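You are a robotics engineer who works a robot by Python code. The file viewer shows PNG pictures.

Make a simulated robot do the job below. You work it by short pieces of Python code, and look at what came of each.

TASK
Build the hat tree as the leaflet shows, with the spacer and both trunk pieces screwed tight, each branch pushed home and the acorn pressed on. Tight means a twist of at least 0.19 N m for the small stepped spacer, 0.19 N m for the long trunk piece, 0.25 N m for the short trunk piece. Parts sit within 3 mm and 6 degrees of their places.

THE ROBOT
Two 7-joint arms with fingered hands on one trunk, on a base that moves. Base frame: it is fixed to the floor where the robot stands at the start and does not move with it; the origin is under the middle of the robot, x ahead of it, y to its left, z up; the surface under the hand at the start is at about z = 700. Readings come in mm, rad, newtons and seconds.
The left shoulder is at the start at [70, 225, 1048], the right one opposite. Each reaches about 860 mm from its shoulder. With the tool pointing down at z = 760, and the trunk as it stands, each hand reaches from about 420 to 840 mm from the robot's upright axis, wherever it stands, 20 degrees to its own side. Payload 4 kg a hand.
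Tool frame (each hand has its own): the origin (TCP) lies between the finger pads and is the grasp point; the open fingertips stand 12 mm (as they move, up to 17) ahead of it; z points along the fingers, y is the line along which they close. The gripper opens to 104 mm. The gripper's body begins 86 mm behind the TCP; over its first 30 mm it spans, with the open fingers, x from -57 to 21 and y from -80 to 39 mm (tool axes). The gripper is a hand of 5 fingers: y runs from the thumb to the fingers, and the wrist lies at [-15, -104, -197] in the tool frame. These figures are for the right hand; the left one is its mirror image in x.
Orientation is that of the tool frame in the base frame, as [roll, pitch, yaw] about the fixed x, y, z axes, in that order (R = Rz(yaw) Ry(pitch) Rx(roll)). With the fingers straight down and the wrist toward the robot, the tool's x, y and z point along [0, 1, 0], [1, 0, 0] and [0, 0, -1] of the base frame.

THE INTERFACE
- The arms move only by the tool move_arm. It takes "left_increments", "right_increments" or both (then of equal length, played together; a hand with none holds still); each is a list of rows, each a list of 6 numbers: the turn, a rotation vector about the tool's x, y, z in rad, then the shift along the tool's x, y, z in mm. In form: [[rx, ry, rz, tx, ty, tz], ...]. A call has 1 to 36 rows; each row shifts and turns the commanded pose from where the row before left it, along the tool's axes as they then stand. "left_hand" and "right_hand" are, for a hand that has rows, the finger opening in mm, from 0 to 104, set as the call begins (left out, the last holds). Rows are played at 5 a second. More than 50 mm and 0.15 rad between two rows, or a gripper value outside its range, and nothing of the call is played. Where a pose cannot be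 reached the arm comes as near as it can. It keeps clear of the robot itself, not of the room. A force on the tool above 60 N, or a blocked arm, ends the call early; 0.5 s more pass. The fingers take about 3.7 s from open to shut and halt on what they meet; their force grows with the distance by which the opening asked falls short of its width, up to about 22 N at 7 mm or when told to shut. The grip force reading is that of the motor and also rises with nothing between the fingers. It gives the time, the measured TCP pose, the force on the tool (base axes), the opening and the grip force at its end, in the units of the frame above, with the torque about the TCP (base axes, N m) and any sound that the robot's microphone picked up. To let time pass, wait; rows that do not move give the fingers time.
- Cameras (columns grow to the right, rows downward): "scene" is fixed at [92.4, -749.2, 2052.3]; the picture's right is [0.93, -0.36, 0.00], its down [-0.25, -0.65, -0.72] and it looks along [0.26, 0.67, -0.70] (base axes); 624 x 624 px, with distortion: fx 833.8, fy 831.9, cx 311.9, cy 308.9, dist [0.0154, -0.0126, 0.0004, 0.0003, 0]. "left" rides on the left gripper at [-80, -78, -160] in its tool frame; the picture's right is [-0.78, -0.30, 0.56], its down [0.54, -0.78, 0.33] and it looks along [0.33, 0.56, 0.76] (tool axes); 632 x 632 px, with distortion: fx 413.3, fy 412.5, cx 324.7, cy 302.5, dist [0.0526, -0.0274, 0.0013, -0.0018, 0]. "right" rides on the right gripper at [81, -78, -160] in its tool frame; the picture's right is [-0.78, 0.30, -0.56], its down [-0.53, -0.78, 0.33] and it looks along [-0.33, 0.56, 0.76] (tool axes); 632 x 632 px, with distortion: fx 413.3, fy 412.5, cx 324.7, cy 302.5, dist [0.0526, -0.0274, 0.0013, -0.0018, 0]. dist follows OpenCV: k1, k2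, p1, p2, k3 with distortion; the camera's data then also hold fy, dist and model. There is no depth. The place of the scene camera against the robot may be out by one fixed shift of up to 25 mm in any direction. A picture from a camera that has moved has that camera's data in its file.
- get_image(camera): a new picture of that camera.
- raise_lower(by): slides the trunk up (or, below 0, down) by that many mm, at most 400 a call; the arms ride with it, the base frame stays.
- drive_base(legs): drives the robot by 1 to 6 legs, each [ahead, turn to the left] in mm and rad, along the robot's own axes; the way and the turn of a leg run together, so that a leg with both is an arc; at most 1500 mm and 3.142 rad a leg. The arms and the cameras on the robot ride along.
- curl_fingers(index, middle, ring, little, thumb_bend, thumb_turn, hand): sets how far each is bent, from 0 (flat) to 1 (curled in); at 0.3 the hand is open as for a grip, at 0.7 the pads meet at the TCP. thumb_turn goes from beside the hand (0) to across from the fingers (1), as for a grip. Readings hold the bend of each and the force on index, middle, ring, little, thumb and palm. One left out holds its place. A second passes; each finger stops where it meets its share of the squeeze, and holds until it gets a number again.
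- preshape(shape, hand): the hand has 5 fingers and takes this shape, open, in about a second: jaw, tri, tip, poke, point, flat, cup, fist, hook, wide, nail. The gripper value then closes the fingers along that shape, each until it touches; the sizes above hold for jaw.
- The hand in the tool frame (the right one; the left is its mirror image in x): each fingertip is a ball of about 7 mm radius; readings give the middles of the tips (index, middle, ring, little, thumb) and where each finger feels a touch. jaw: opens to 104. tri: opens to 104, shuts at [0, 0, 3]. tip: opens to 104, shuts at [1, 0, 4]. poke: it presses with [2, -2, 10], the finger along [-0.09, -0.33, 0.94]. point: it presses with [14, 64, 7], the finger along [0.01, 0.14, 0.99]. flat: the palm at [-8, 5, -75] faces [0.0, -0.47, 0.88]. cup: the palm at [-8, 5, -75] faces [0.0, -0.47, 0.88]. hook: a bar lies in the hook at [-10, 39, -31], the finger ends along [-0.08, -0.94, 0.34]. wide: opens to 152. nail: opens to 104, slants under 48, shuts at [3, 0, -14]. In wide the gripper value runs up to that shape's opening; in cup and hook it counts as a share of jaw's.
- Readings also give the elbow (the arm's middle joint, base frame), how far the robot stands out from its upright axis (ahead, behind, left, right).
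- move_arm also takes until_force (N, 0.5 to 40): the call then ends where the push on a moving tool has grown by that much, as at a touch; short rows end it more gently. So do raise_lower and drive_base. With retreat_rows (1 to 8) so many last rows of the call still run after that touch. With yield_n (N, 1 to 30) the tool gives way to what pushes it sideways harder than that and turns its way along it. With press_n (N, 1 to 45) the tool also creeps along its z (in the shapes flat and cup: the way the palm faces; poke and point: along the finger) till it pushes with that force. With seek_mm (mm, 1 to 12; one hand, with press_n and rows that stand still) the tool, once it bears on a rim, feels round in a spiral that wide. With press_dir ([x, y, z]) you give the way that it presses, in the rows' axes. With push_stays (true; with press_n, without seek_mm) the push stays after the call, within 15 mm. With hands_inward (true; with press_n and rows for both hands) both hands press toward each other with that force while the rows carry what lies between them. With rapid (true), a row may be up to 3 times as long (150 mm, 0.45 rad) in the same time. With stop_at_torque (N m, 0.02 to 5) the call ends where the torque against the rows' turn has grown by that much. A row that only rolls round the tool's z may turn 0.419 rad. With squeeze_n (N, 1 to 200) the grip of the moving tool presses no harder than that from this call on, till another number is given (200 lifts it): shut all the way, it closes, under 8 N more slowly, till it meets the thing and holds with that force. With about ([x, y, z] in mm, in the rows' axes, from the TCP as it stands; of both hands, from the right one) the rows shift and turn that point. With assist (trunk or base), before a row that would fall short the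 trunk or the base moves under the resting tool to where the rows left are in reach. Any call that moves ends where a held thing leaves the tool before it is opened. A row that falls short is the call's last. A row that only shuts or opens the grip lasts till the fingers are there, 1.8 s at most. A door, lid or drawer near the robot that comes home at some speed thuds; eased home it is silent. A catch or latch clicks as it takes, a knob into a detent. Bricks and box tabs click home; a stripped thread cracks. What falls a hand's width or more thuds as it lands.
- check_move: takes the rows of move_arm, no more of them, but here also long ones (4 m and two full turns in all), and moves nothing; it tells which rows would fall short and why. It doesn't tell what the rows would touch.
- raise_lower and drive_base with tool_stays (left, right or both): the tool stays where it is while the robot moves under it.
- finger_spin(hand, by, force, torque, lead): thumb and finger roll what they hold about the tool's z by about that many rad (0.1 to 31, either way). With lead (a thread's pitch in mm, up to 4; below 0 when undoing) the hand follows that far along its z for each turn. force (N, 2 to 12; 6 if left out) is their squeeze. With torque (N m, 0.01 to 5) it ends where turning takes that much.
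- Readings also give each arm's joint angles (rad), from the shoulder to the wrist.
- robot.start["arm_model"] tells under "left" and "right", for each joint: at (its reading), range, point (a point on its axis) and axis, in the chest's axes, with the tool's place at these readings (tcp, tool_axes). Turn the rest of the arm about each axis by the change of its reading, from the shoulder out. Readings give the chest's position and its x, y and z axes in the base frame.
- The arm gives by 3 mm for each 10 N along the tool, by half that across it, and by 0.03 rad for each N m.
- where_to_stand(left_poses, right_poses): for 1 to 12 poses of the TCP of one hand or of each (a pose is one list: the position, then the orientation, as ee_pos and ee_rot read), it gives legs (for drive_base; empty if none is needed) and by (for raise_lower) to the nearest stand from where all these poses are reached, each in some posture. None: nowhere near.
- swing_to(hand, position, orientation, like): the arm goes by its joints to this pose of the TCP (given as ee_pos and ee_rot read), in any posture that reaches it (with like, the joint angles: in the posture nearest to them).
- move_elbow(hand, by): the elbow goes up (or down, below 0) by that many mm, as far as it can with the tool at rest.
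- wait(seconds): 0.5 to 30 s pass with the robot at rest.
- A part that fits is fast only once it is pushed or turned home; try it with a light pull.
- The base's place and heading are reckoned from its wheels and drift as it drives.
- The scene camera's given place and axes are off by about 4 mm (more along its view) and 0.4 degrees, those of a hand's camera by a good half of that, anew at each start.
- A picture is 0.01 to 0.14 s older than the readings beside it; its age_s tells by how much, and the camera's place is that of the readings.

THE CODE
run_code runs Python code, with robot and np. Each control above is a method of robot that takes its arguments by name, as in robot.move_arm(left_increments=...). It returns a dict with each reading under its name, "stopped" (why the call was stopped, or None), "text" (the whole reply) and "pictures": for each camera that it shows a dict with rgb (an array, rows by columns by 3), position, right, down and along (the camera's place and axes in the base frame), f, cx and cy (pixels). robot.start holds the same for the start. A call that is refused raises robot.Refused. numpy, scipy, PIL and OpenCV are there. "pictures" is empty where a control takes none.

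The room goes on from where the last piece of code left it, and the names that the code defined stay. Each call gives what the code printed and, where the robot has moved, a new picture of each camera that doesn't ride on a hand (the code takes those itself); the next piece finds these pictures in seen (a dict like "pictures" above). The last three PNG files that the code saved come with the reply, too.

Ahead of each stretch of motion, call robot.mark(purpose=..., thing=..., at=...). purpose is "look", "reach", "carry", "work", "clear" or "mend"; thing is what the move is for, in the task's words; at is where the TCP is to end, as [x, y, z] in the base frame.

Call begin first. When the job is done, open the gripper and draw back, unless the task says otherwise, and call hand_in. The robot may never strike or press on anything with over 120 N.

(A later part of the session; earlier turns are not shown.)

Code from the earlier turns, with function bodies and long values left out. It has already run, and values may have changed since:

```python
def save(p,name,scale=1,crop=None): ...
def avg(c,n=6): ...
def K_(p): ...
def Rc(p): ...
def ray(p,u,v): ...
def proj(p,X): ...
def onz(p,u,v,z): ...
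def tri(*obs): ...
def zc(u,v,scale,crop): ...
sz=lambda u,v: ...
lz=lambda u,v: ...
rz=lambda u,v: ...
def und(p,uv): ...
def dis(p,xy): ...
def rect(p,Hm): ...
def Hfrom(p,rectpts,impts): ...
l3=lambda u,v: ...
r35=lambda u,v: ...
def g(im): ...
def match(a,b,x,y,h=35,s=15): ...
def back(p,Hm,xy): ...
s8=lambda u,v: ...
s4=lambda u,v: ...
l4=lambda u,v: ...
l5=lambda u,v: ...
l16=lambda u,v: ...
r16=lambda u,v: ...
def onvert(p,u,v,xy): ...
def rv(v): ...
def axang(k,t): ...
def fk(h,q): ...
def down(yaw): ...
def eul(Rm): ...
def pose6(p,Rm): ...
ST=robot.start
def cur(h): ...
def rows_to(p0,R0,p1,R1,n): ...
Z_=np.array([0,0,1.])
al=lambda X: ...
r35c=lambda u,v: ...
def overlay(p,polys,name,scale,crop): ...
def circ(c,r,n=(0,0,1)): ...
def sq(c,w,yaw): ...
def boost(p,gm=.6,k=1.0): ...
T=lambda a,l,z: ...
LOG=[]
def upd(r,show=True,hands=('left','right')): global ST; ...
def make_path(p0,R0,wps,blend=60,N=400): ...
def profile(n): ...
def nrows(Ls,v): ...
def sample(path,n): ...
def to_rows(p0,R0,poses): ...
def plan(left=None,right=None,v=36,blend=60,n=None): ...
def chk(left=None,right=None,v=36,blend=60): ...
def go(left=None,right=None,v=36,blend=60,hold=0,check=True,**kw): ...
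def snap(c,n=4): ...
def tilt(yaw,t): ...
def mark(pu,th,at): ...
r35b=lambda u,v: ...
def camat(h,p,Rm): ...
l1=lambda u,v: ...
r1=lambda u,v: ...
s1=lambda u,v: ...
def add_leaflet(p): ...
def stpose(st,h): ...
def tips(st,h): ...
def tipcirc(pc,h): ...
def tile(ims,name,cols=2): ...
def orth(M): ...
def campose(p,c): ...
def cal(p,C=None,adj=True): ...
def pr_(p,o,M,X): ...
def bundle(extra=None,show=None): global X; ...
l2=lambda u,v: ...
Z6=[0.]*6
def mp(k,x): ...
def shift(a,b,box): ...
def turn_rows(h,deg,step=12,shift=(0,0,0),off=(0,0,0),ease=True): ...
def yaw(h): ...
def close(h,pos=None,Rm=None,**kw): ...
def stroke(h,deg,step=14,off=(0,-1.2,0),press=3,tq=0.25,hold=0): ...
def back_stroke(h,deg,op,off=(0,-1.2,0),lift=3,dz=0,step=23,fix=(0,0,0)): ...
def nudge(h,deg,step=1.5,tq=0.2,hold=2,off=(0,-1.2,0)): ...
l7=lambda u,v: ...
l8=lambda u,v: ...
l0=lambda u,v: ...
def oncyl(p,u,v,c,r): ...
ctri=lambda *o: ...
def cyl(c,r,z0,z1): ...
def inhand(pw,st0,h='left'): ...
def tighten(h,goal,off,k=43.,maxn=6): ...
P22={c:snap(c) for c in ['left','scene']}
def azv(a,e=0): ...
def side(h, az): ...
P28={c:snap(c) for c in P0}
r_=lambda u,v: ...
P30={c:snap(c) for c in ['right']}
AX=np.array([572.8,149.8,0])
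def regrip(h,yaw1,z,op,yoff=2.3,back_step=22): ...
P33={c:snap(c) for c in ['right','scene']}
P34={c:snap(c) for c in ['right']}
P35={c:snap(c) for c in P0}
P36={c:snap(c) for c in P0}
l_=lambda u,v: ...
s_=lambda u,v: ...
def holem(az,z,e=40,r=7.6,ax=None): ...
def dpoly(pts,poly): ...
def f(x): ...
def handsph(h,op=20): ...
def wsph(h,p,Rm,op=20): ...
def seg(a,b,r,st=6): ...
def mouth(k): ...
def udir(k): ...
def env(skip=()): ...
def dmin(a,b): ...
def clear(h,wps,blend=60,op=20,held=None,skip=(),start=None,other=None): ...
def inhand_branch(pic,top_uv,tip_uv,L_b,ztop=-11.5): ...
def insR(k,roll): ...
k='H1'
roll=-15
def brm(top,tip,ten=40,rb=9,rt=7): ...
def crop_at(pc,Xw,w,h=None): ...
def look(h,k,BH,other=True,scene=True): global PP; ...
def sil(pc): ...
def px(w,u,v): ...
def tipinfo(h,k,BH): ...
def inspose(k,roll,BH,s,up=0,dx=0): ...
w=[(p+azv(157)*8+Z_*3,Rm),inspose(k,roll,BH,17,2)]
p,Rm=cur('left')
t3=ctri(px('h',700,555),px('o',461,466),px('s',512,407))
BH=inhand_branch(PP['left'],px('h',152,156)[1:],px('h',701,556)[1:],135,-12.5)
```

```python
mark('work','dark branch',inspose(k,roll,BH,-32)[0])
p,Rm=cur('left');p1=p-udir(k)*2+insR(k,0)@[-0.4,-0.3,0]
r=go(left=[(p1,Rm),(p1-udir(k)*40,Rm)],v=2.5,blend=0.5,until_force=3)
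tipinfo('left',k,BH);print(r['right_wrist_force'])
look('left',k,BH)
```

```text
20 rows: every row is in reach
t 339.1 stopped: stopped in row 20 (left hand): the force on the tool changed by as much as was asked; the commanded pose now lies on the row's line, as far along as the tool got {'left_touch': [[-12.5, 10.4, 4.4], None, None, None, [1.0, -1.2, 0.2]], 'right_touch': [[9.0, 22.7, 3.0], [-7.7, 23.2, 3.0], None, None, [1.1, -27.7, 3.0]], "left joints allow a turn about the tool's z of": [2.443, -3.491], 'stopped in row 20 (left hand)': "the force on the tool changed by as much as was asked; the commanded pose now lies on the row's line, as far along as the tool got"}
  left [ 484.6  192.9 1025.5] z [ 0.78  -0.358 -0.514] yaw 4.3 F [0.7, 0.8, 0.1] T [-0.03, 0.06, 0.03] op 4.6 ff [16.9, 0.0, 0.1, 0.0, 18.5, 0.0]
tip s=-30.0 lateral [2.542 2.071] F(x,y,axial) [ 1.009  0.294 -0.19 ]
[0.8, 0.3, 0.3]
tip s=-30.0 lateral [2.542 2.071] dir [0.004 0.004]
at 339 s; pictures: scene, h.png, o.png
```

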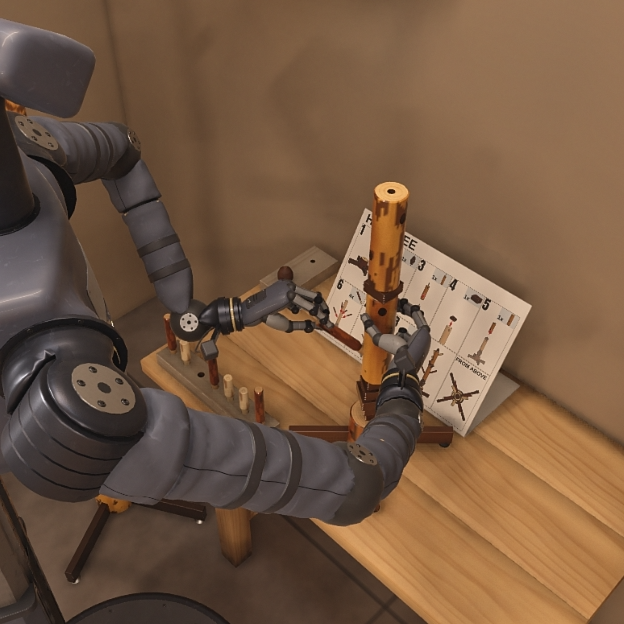

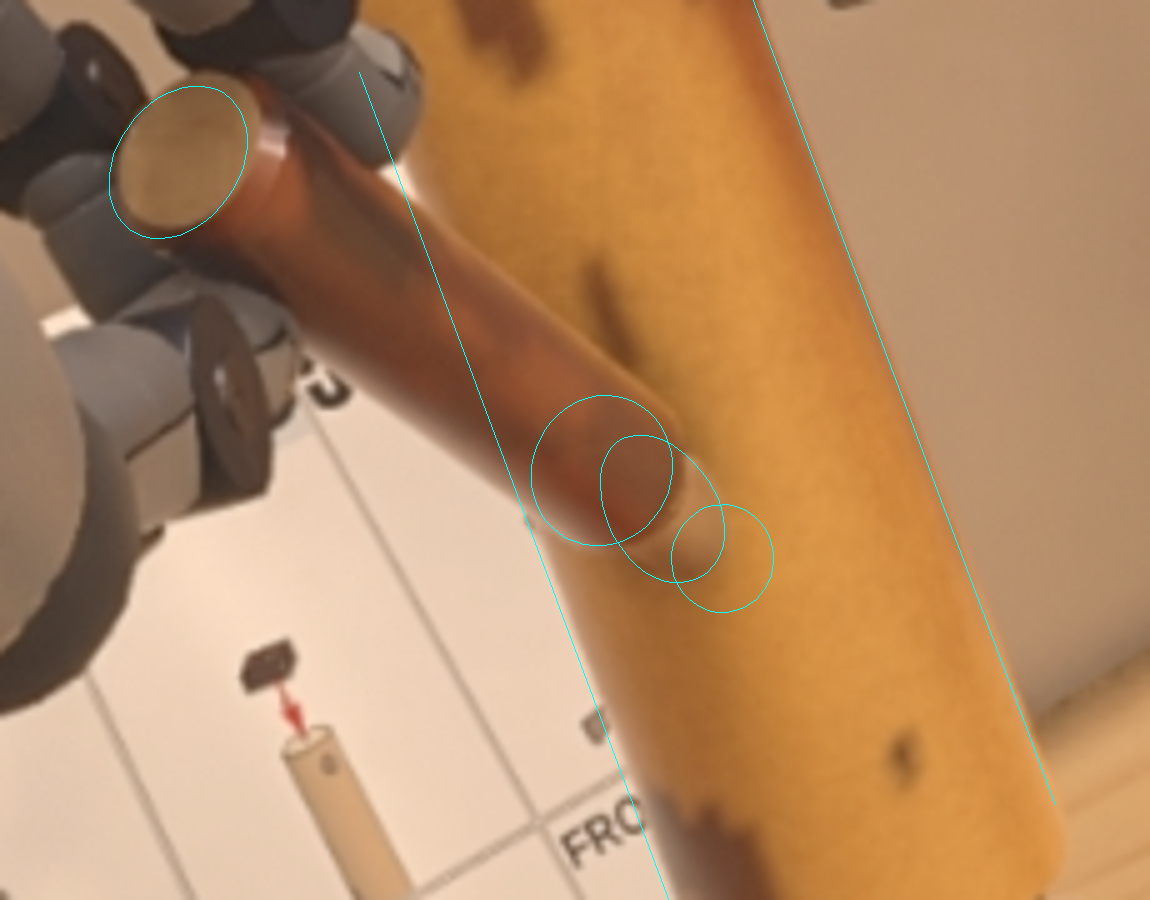

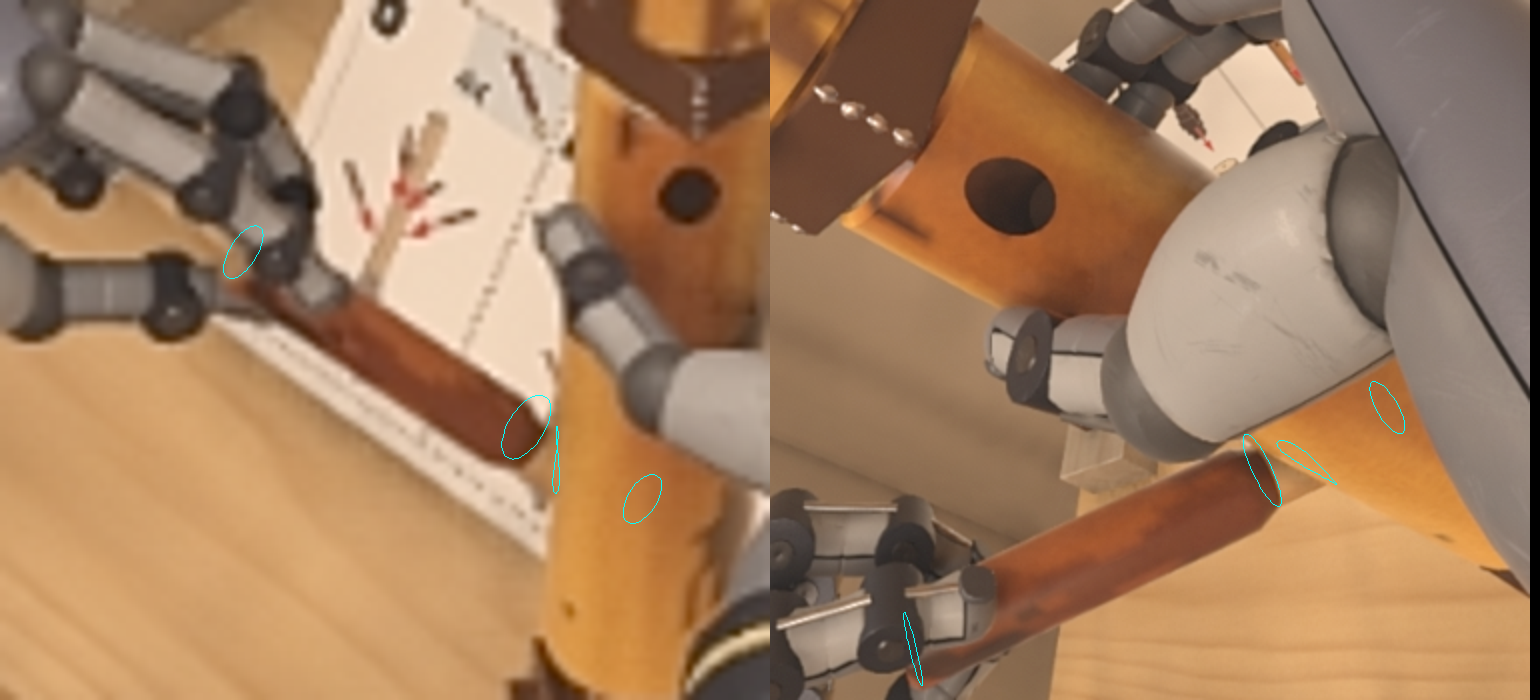

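```python
PA=PP
def press(h,k,F,n=6):
    p,Rm=cur(h);r=upd(robot.move_arm(**{h+'_increments':[Z6]*n},press_n=F,press_dir=[float(v) for v in -Rm.T@udir(k)]));return r
r=press('left',k,12);tipinfo('left',k,BH)
look('left',k,BH)
tile([overlay(boost(cal(q['right']),.75,1.1),[],None,6,(400,500,540,620)) for q in (PA,PP)],'c.png')
```

```text
t 340.8 stopped: None {'left_mean force': [-3.37, 3.02, 4.88], 'left_touch': [[-9.4, 4.1, 2.9], None, None, None, None], 'right_mean force': [1.89, -0.18, 0.32], 'right_touch': [[8.5, 23.3, 3.7], [-8.3, 22.9, 3.9], None, None, [1.1, -28.0, 3.5]], "left joints allow a turn about the tool's z of": [2.618, -3.491]}
  left [ 491.5  194.7 1024. ] z [ 0.785 -0.357 -0.506] yaw 4.9 F [5.2, 5.0, 5.6] T [-0.06, 0.01, 0.06] op 3.1 ff [13.7, 0.1, 0.1, 0.0, 0.0, 0.0]
  right [ 575.2  149.9 1064.3] z [-0.171  0.985 -0.001] yaw 9.8 F [-0.8, -3.2, 1.1] T [0.05, -0.01, 0.4] op 40.1 ff [11.5, 10.7, 0.0, 0.0, 23.3, 0.0]
tip s=-35.2 lateral [7.104 5.697] F(x,y,axial) [1.478 0.933 6.422]
tip s=-35.2 lateral [7.104 5.697] dir [0.006 0.013]
at 341 s; pictures: scene, h.png, o.png, c.png
```

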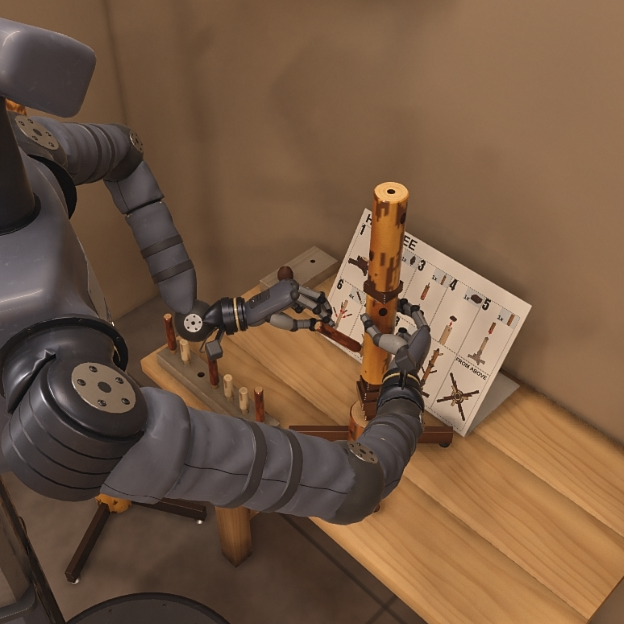

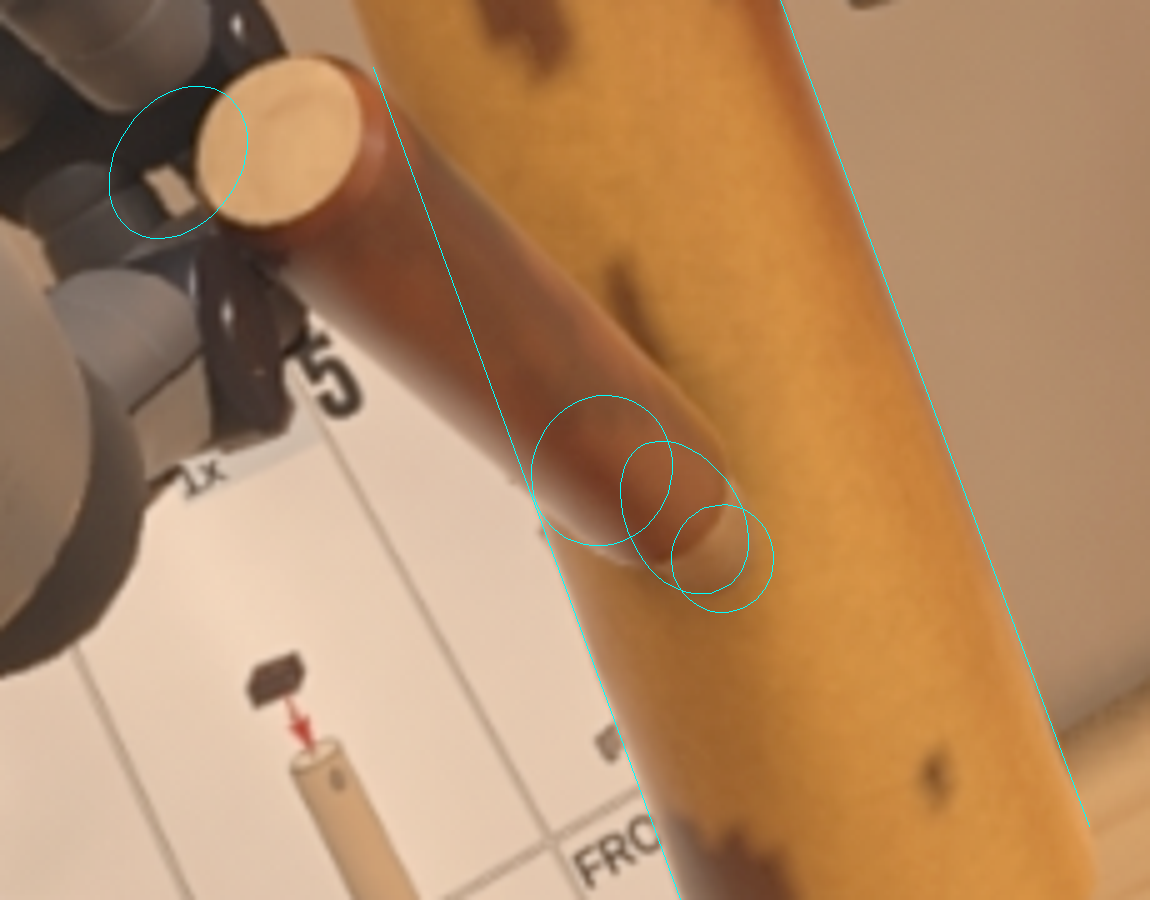

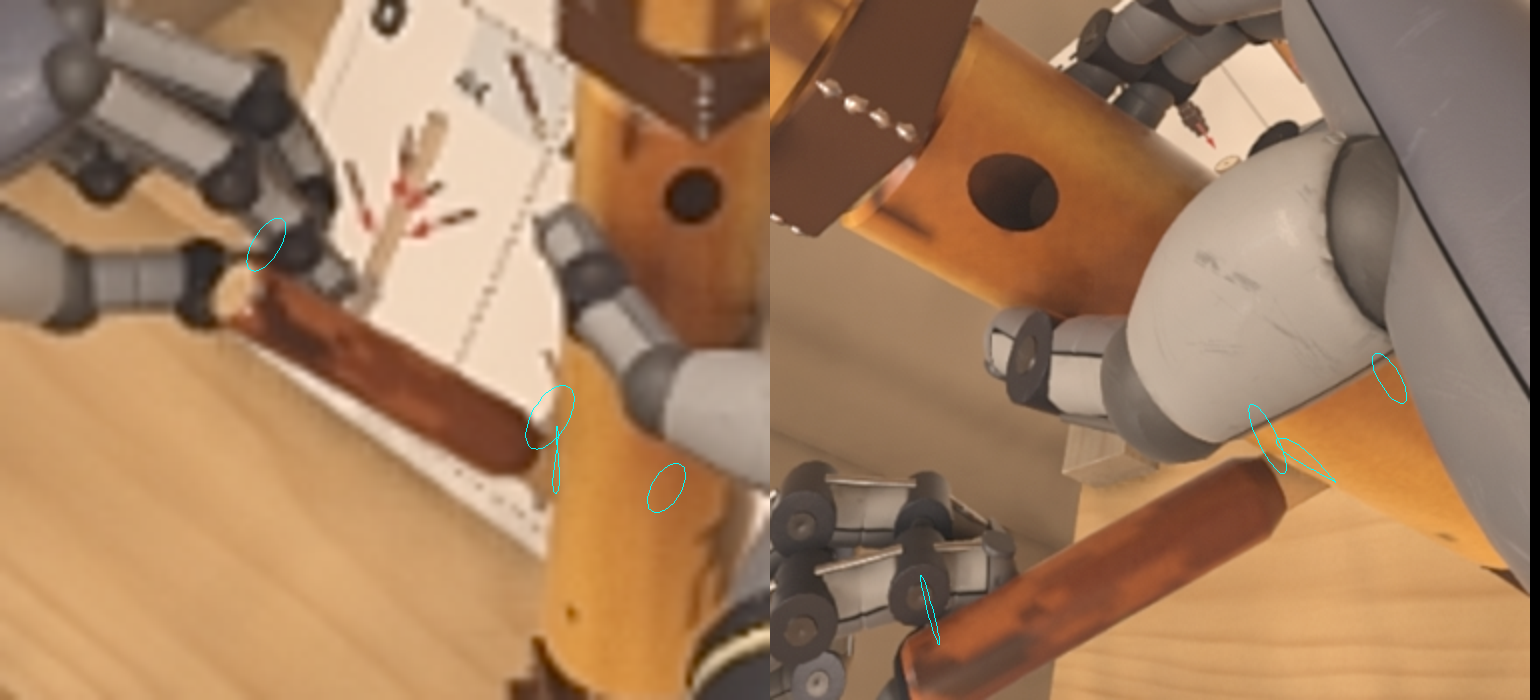

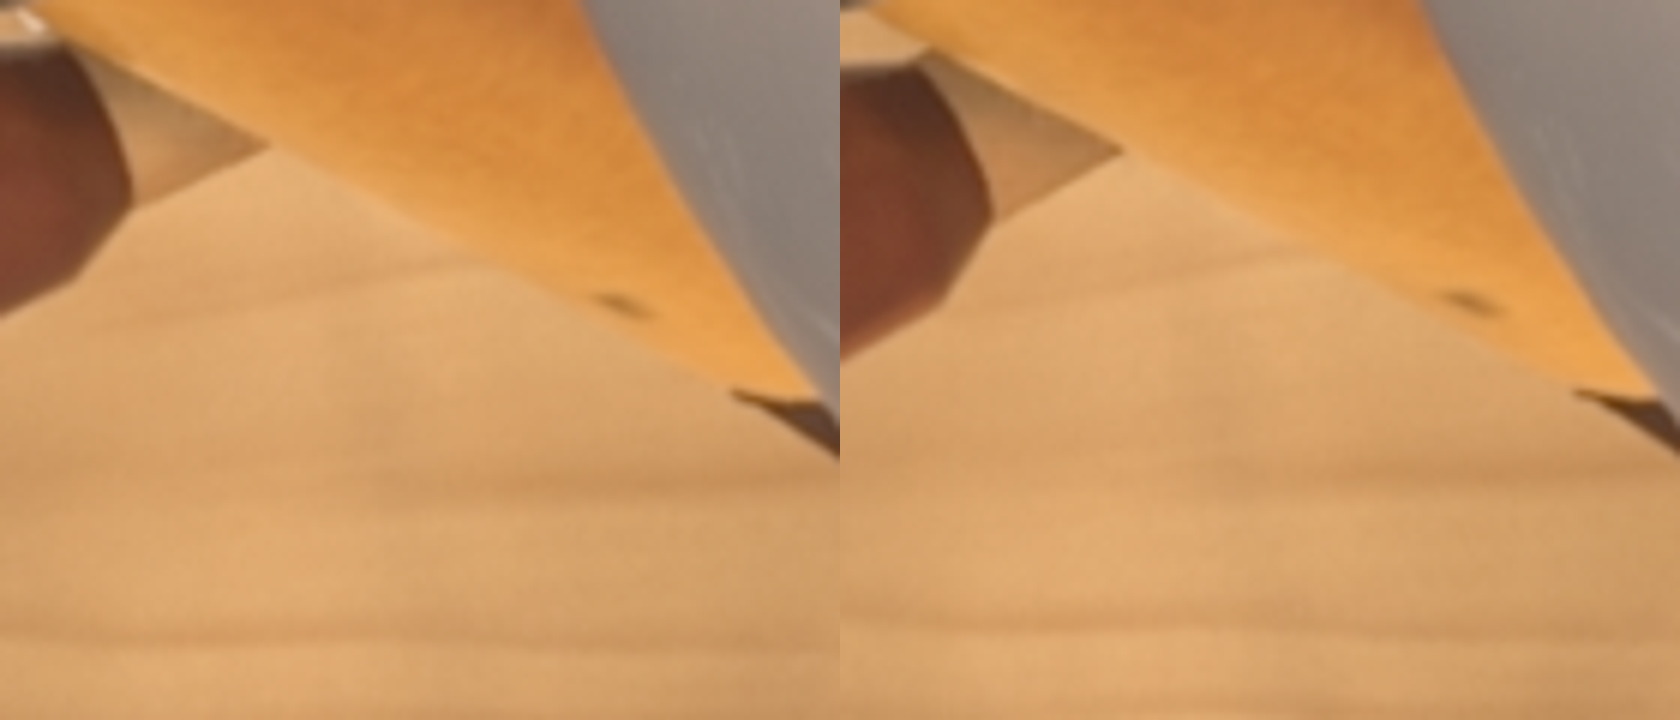

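```python
PB=PP
mark('mend','dark branch',cur('left')[0]+udir(k)*30)
p,Rm=cur('left');p1=p+np.array([2.2,3.2,2.6])+udir(k)*2
r=go(left=[(p1,Rm)],v=2.5);upd(r,hands=['right'])
look('left',k,BH);PC=PP
for nm,q in (('P22',P22),('P28',P28),('P33',P33),('P35',P35),('P36',P36),('PA',PA),('PB',PB),('PC',PC)):
    print(nm,'leg end',shift(P22['scene'],q['scene'],(436,420,460,452)))
for nm,q in (('P30',P30),('P34',P34),('P35',P35),('P36',P36),('PA',PA),('PB',PB),('PC',PC)):
    print(nm,'H4',shift(P30['right'],q['right'],(258,350,320,405)),'edge',shift(P30['right'],q['right'],(200,385,230,410)))
tile([overlay(boost(cal(q['left']),.75,1.1),[],None,1.2,(0,0,632,632)) for q in (PA,PC)],'c.png')
```

```text
4 rows: every row is in reach
t 341.9 stopped: stopped in row 2 (left hand): the held thing left the tool; the commanded pose is now the measured one {'right_touch': [[8.8, 24.2, 4.4], [-7.7, 24.2, 4.6], None, None, [0.3, -26.7, 2.7]], "left joints allow a turn about the tool's z of": [2.443, -3.491], 'stopped in row 2 (left hand)': 'the held thing left the tool; the commanded pose is now the measured one'}
  left [ 492.7  195.5 1023.6] z [ 0.785 -0.354 -0.508] yaw 5.4 F [2.6, 1.9, 2.0] T [-0.08, 0.0, 0.03] op 0.5 ff [0.0, 0.0, 0.0, 0.0, 0.0, 0.0]
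t 341.9 stopped: stopped in row 2 (left hand): the held thing left the tool; the commanded pose is now the measured one {'right_touch': [[8.8, 24.2, 4.4], [-7.7, 24.2, 4.6], None, None, [0.3, -26.7, 2.7]], "left joints allow a turn about the tool's z of": [2.443, -3.491], 'stopped in row 2 (left hand)': 'the held thing left the tool; the commanded pose is now the measured one'}
  right [ 574.5  148.7 1064.4] z [-0.19   0.982 -0.004] yaw 10.9 F [1.8, 0.7, 0.1] T [0.0, -0.01, 0.29] op 40.1 ff [11.9, 11.1, 0.1, 0.1, 21.4, 0.0]
tip s=-36.1 lateral [8.574 5.618] dir [0.008 0.01 ]
P22 leg end (array([ 0., -0.], dtype=float32), 1.0)
P28 leg end (array([-0.085, -0.31 ], dtype=float32), 0.942)
P33 leg end (array([-0.013, -0.284], dtype=float32), 0.939)
P35 leg end (array([-0.104, -0.267], dtype=float32), 0.957)
P36 leg end (array([-0.111, -0.252], dtype=float32), 0.957)
PA leg end (array([-0.171, -0.242], dtype=float32), 0.966)
PB leg end (array([-0.168, -0.231], dtype=float32), 0.963)
PC leg end (array([-0.173, -0.219], dtype=float32), 0.963)
P30 H4 (array([0., 0.], dtype=float32), 1.0) edge (array([ 0., -0.], dtype=float32), 1.0)
P34 H4 (array([-0.375,  0.163], dtype=float32), 0.985) edge (array([-0.264, -0.799], dtype=float32), 0.96)
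P35 H4 (array([-1.315,  2.069], dtype=float32), 0.99) edge (array([-0.96 ,  0.301], dtype=float32), 0.937)
P36 H4 (array([-1.564,  2.191], dtype=float32), 0.994) edge (array([-1.341,  0.653], dtype=float32), 0.95)
PA H4 (array([-1.694,  1.884], dtype=float32), 0.998) edge (array([-1.528,  0.642], dtype=float32), 0.973)
PB H4 (array([-0.435, -0.006], dtype=float32), 0.985) edge (array([-0.773,  0.218], dtype=float32), 0.951)
PC H4 (array([ 0.4  , -1.572], dtype=float32), 0.988) edge (array([-0.178, -1.058], dtype=float32), 0.964)
at 342 s; pictures: scene, h.png, o.png, c.png
```

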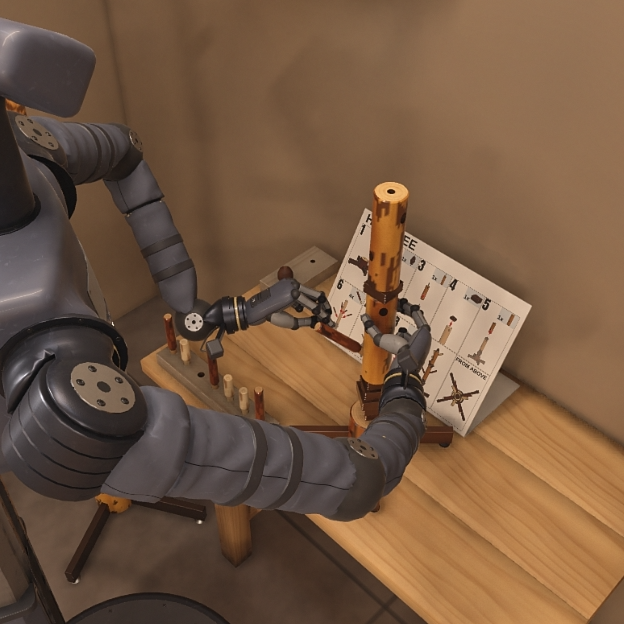

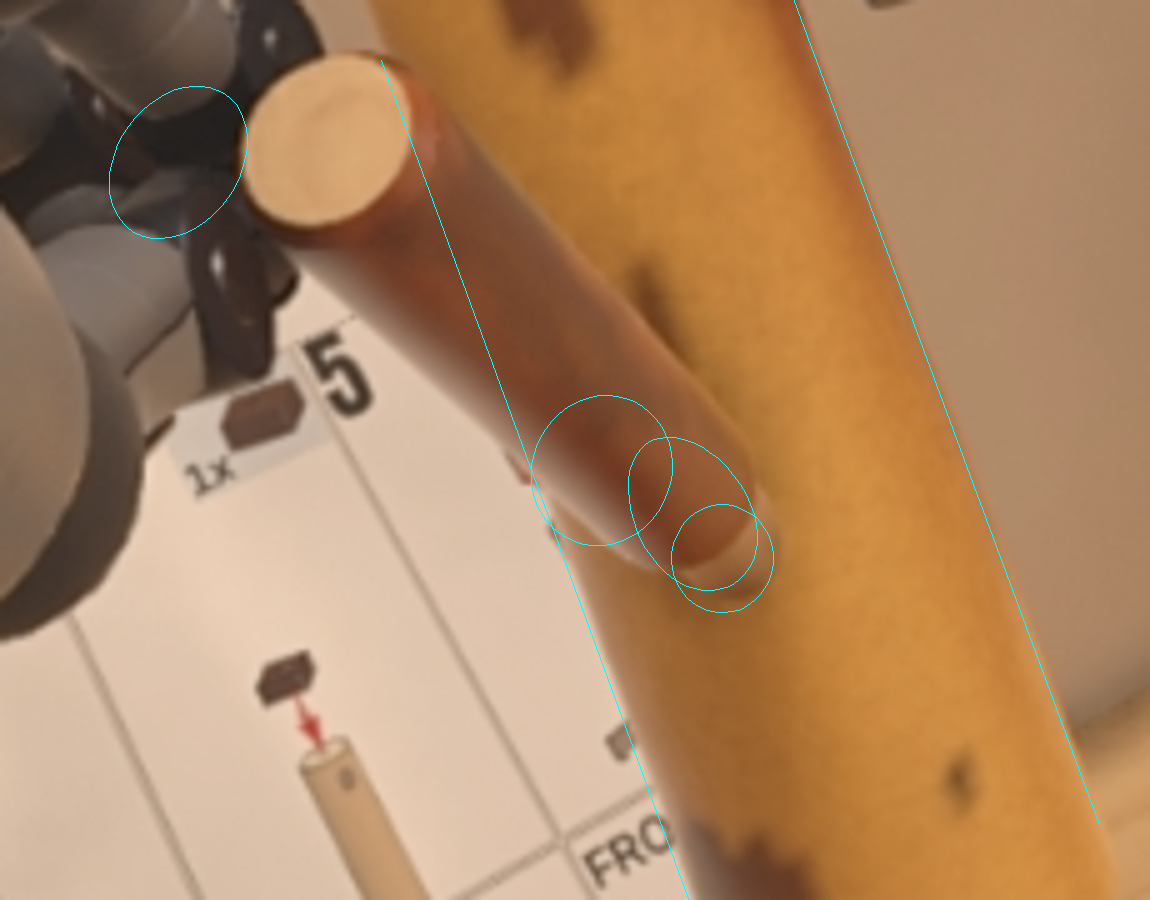

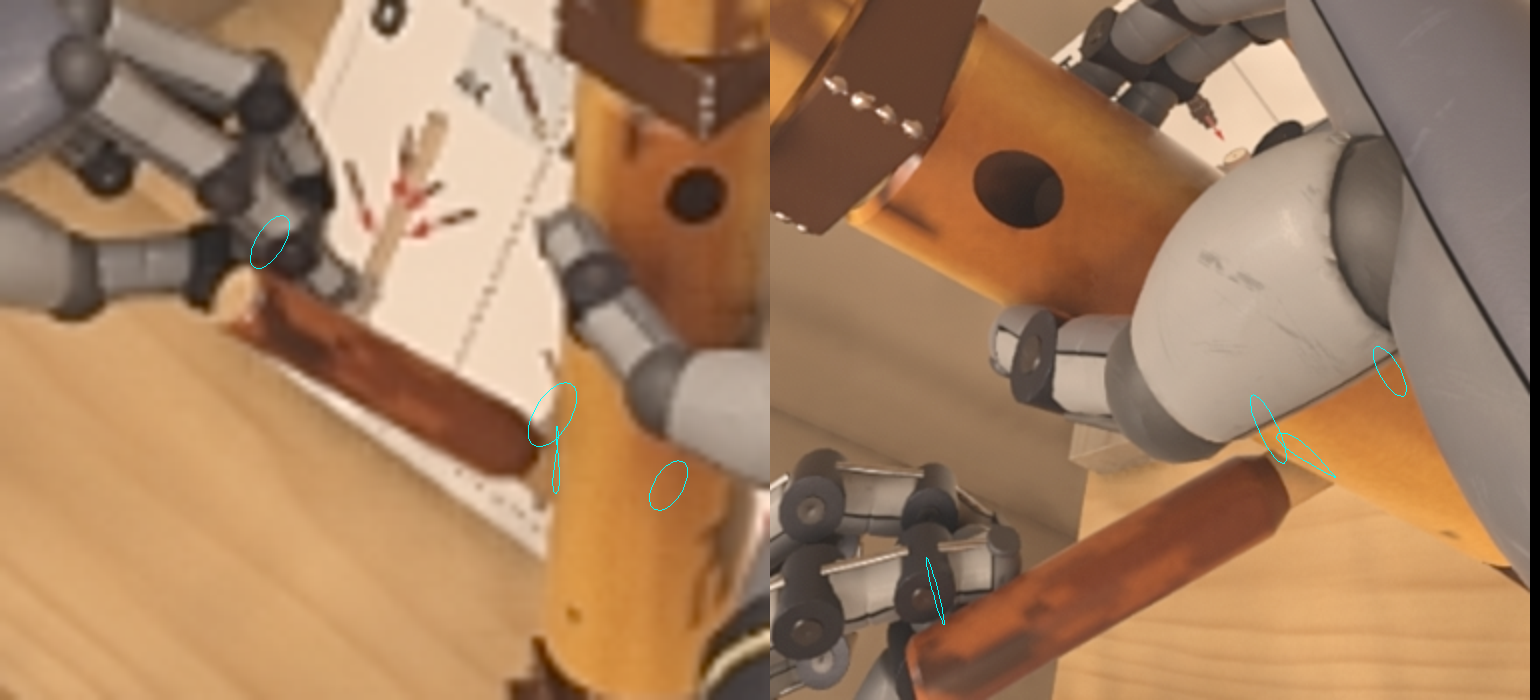

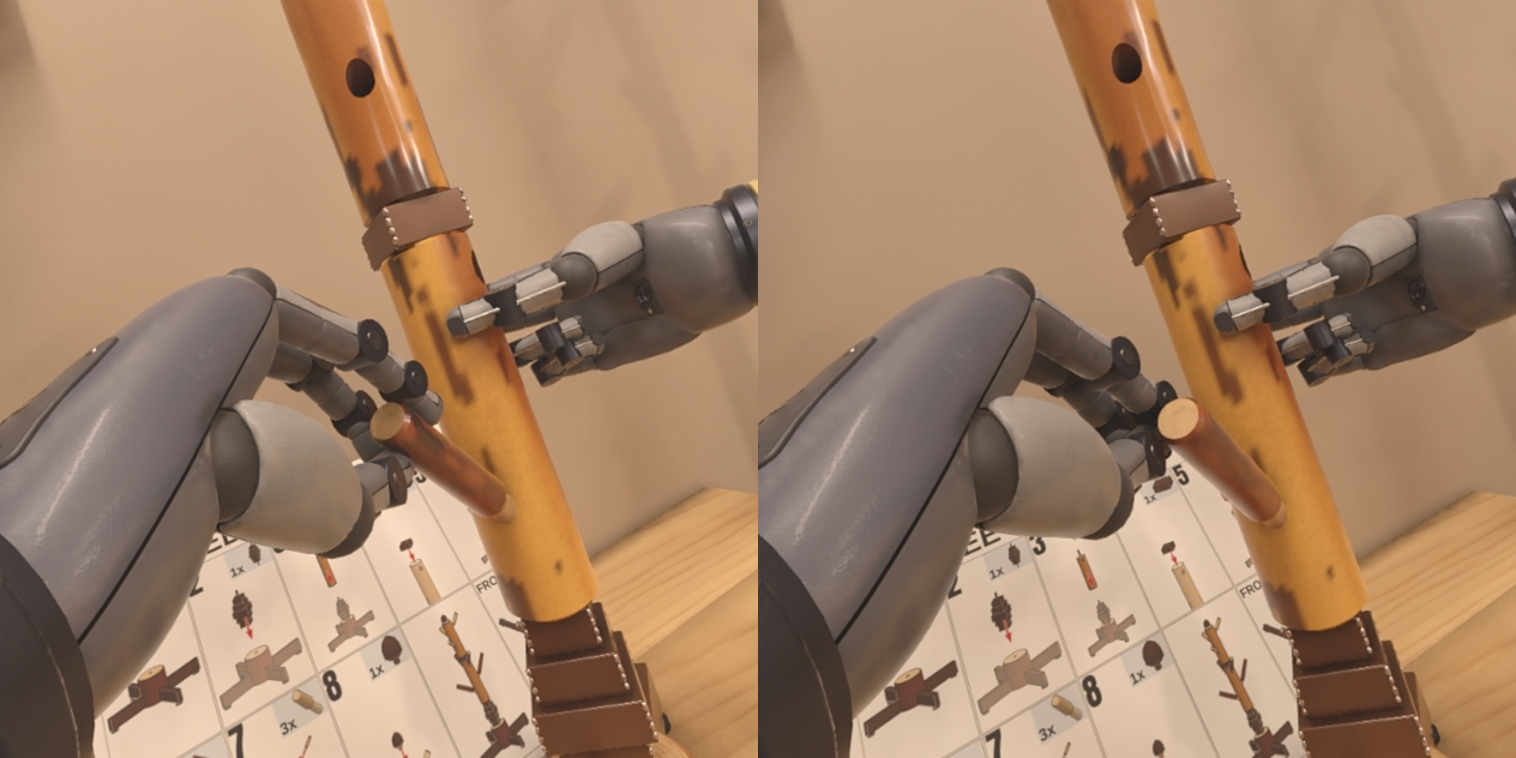

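```python
p,Rm=cur('left');sx=insR(k,0)[:,0]
r=go(left=[(p+sx*10+Z_*2,Rm),(p+sx*8+udir(k)*38,Rm)],v=8,blend=4,left_hand=14);upd(r,hands=['right'])
look('left',k,BH);PD=PP
print([ (nm,shift(P28['scene'],q['scene'],(376,305,391,319))[0]) for nm,q in (('P33',P33),('P36',P36),('PA',PA),('PB',PB),('PC',PC),('PD',PD))])
tile([overlay(boost(cal(PD['left']),.75,1.1),[sq(AX+Z_*z,w_,-11) for z,w_ in ((859,55.2),(880.5,45.2))],None,2,(232,232,632,632)),overlay(boost(cal(PD['right']),.75,1.1),[],None,2,(150,232,550,632))],'c.png')
```

```text
8 rows: every row is in reach
t 343.9 stopped: None {'right_touch': [[7.8, 24.5, 3.8], [-8.3, 23.7, 4.4], None, None, [0.9, -27.6, 3.1]], "left joints allow a turn about the tool's z of": [2.269, -3.491]}
  left [ 468.5  211.7 1048. ] z [ 0.783 -0.357 -0.51 ] yaw 5.0 F [-0.6, 0.6, -0.1] T [0.01, 0.01, 0.0] op 11.7 ff [0.0, 0.0, 0.0, 0.0, 0.0, 0.1]
t 343.9 stopped: None {'right_touch': [[7.8, 24.5, 3.8], [-8.3, 23.7, 4.4], None, None, [0.9, -27.6, 3.1]], "left joints allow a turn about the tool's z of": [2.269, -3.491]}
  right [ 574.5  148.6 1064.7] z [-0.183  0.983 -0.004] yaw 10.5 F [1.7, 1.0, 0.4] T [0.09, -0.1, 0.19] op 40.1 ff [11.8, 11.0, 0.0, 0.1, 20.3, 0.0]
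tip s=1.4 lateral [13.858  5.449] dir [0.006 0.009]
[('P33', array([-0.183,  0.171], dtype=float32)), ('P36', array([-0.505,  0.176], dtype=float32)), ('PA', array([-0.463,  0.076], dtype=float32)), ('PB', array([0.109, 0.3  ], dtype=float32)), ('PC', array([0.57 , 0.236], dtype=float32)), ('PD', array([0.482, 0.229], dtype=float32))]
at 344 s; pictures: scene, h.png, o.png, c.png
```

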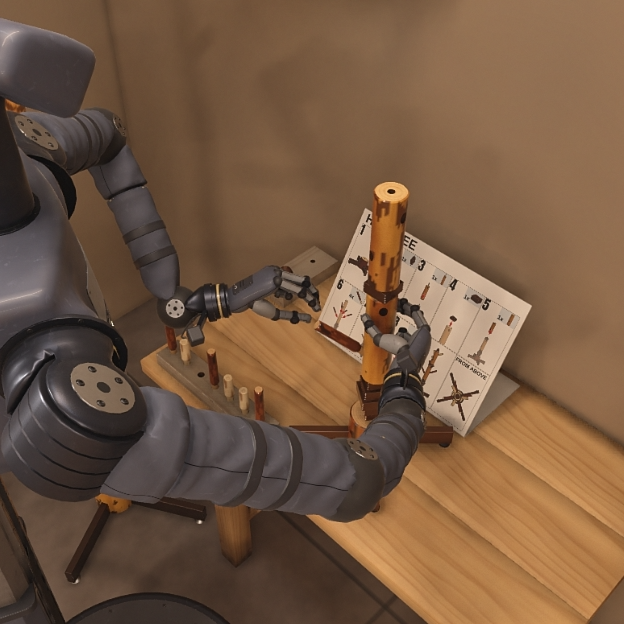

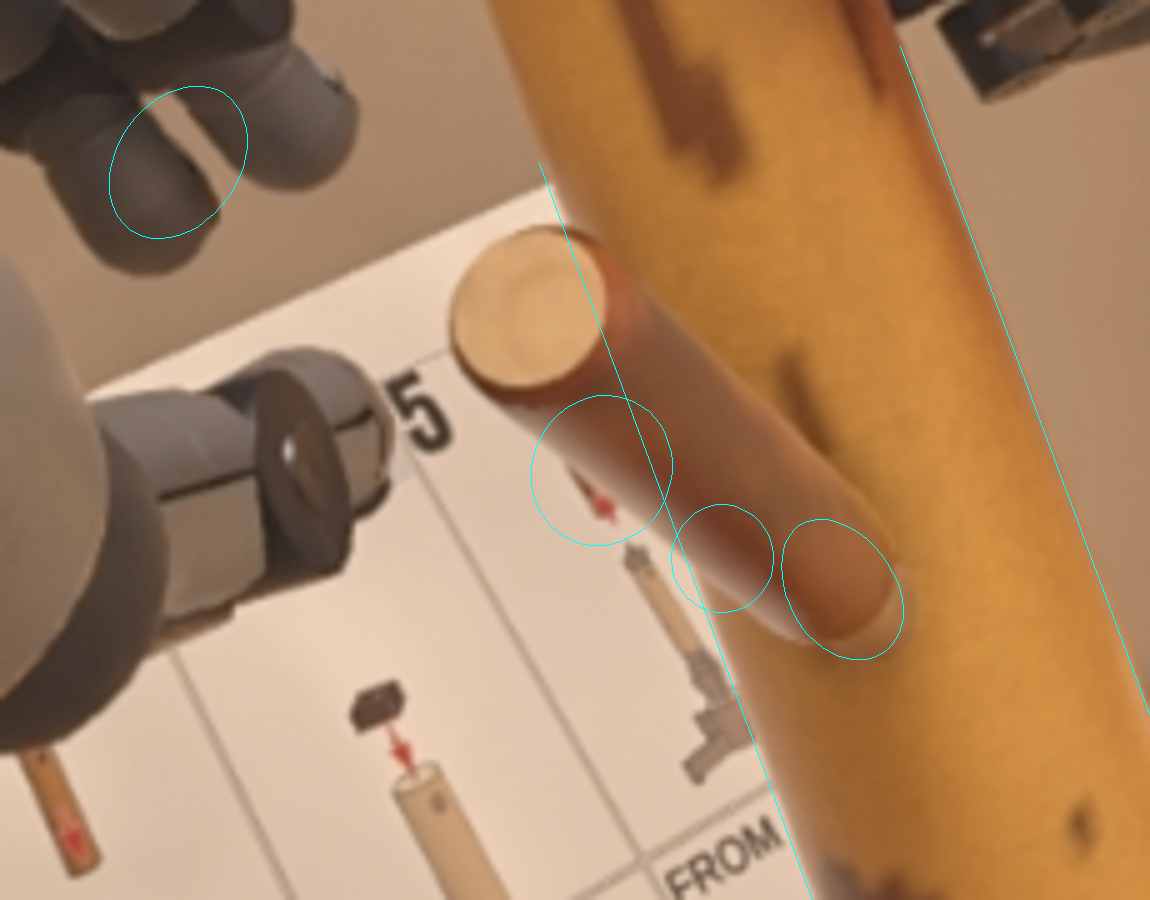

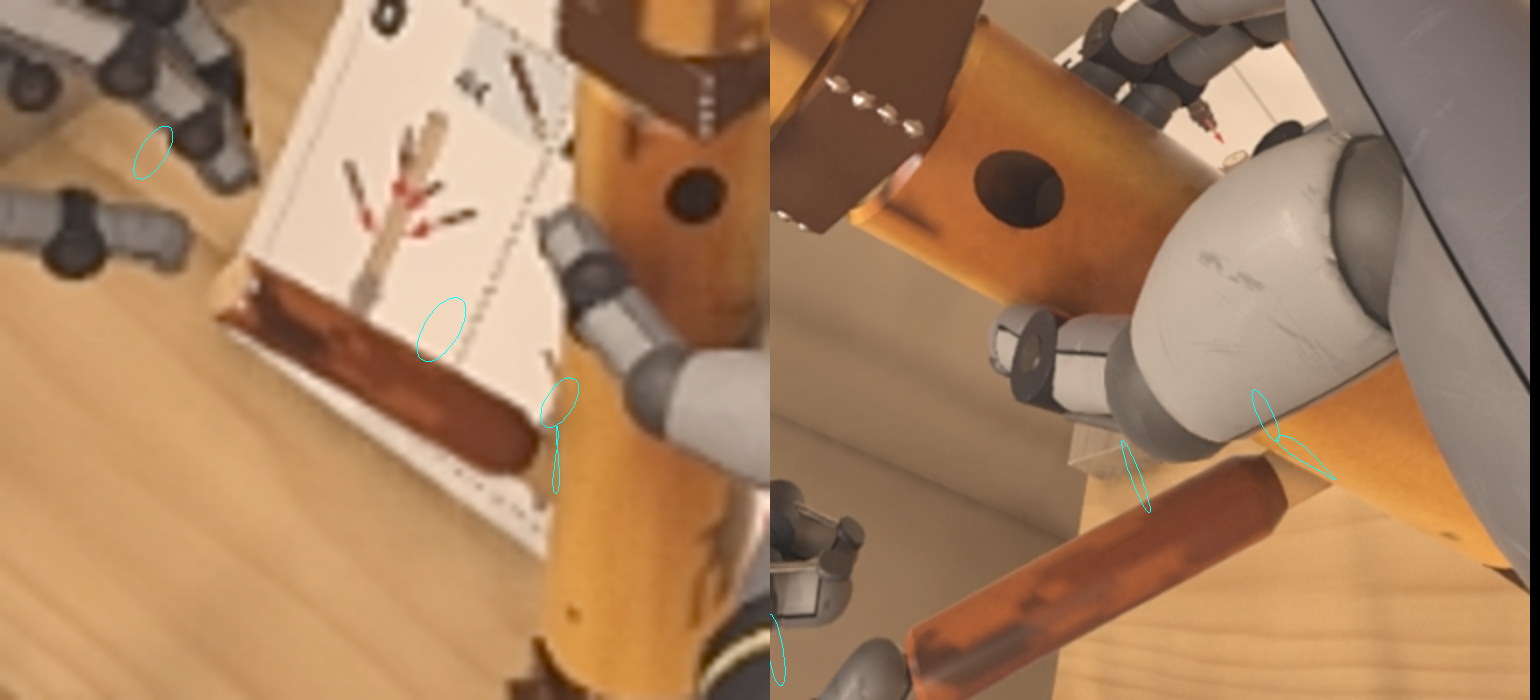

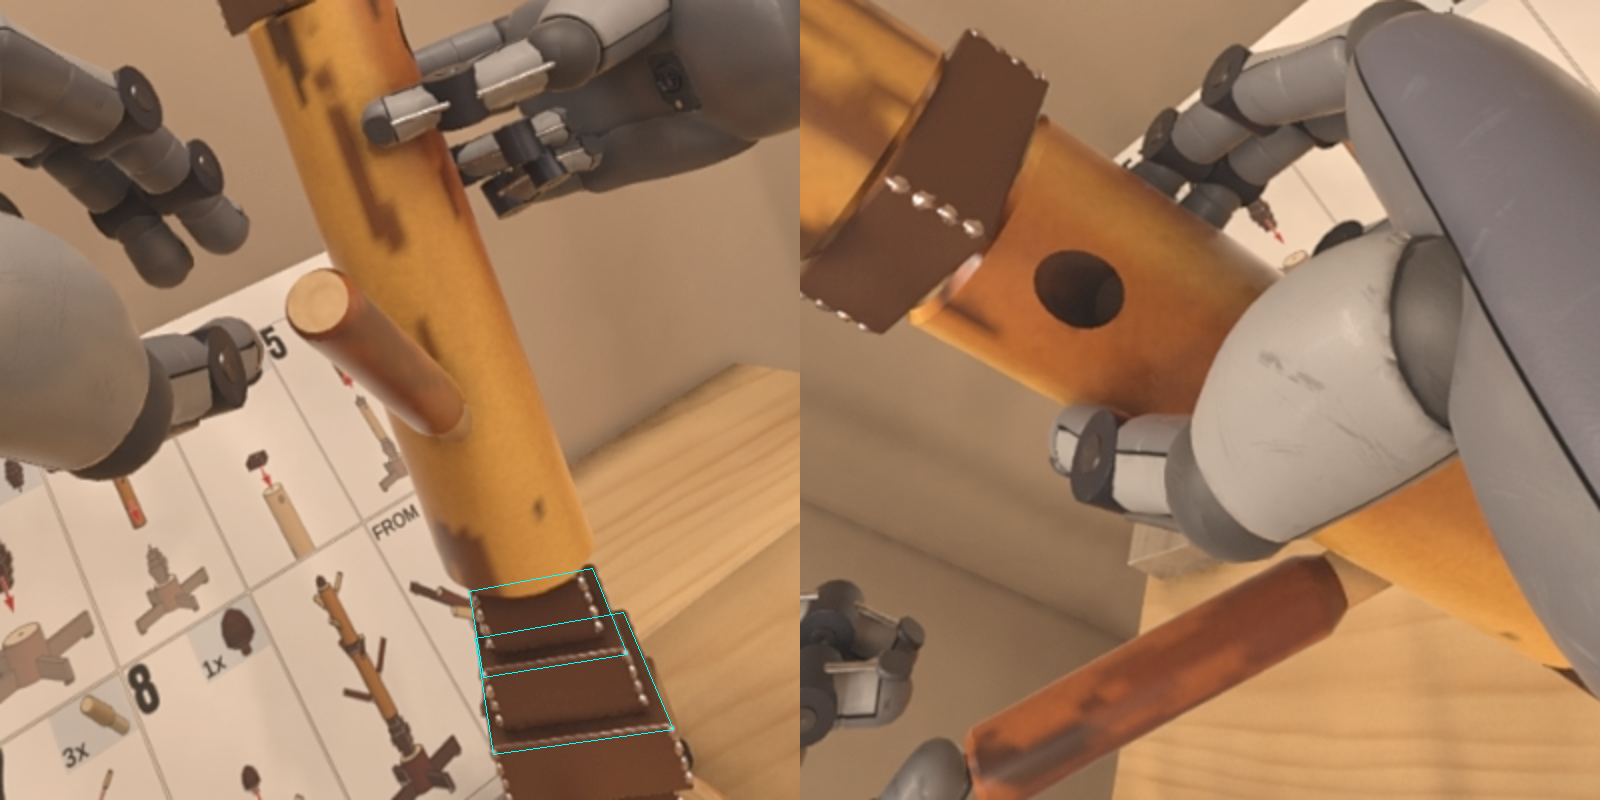

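```python
def twist(h,deg,tq=0.2,step=0.7):
    p,Rm=cur(h);c=AX+Z_*p[2];n=int(np.ceil(abs(deg)/step));ps=[]
    for i in range(1,n+1): Q=rv([0,0,-np.radians(deg*i/n)]);ps.append((c+Q@(p-c),Q@Rm))
    kw={'stop_at_torque':tq} if tq else {}
    return upd(robot.move_arm(**{h+'_increments':to_rows(p,Rm,ps)+[Z6]},**kw),hands=[h])
mark('mend','long trunk piece',cur('right')[0])
r=twist('right',4.5,0.22)
look('left',k,BH)
print(shift(P28['scene'],PP['scene'],(376,305,391,319))[0],shift(P22['scene'],PP['scene'],(436,420,460,452)))
```

```text
t 346.0 stopped: None {'right_touch': [[9.2, 24.2, 3.7], [-8.9, 24.6, 4.0], None, None, [0.5, -27.4, 3.1]], "right joints allow a turn about the tool's z of": [1.047, -0.349]}
  right [ 574.8  148.8 1064.7] z [-0.111  0.994  0.001] yaw 6.3 F [1.2, 0.1, -0.7] T [0.02, -0.02, 0.3] op 39.6 ff [11.5, 11.1, 0.0, 0.1, 22.0, 0.1]
tip s=1.1 lateral [14.067  5.452] dir [0.006 0.009]
[-0.541  0.158] (array([-0.159, -0.233], dtype=float32), 0.969)
at 346 s; pictures: scene, h.png, o.png
```

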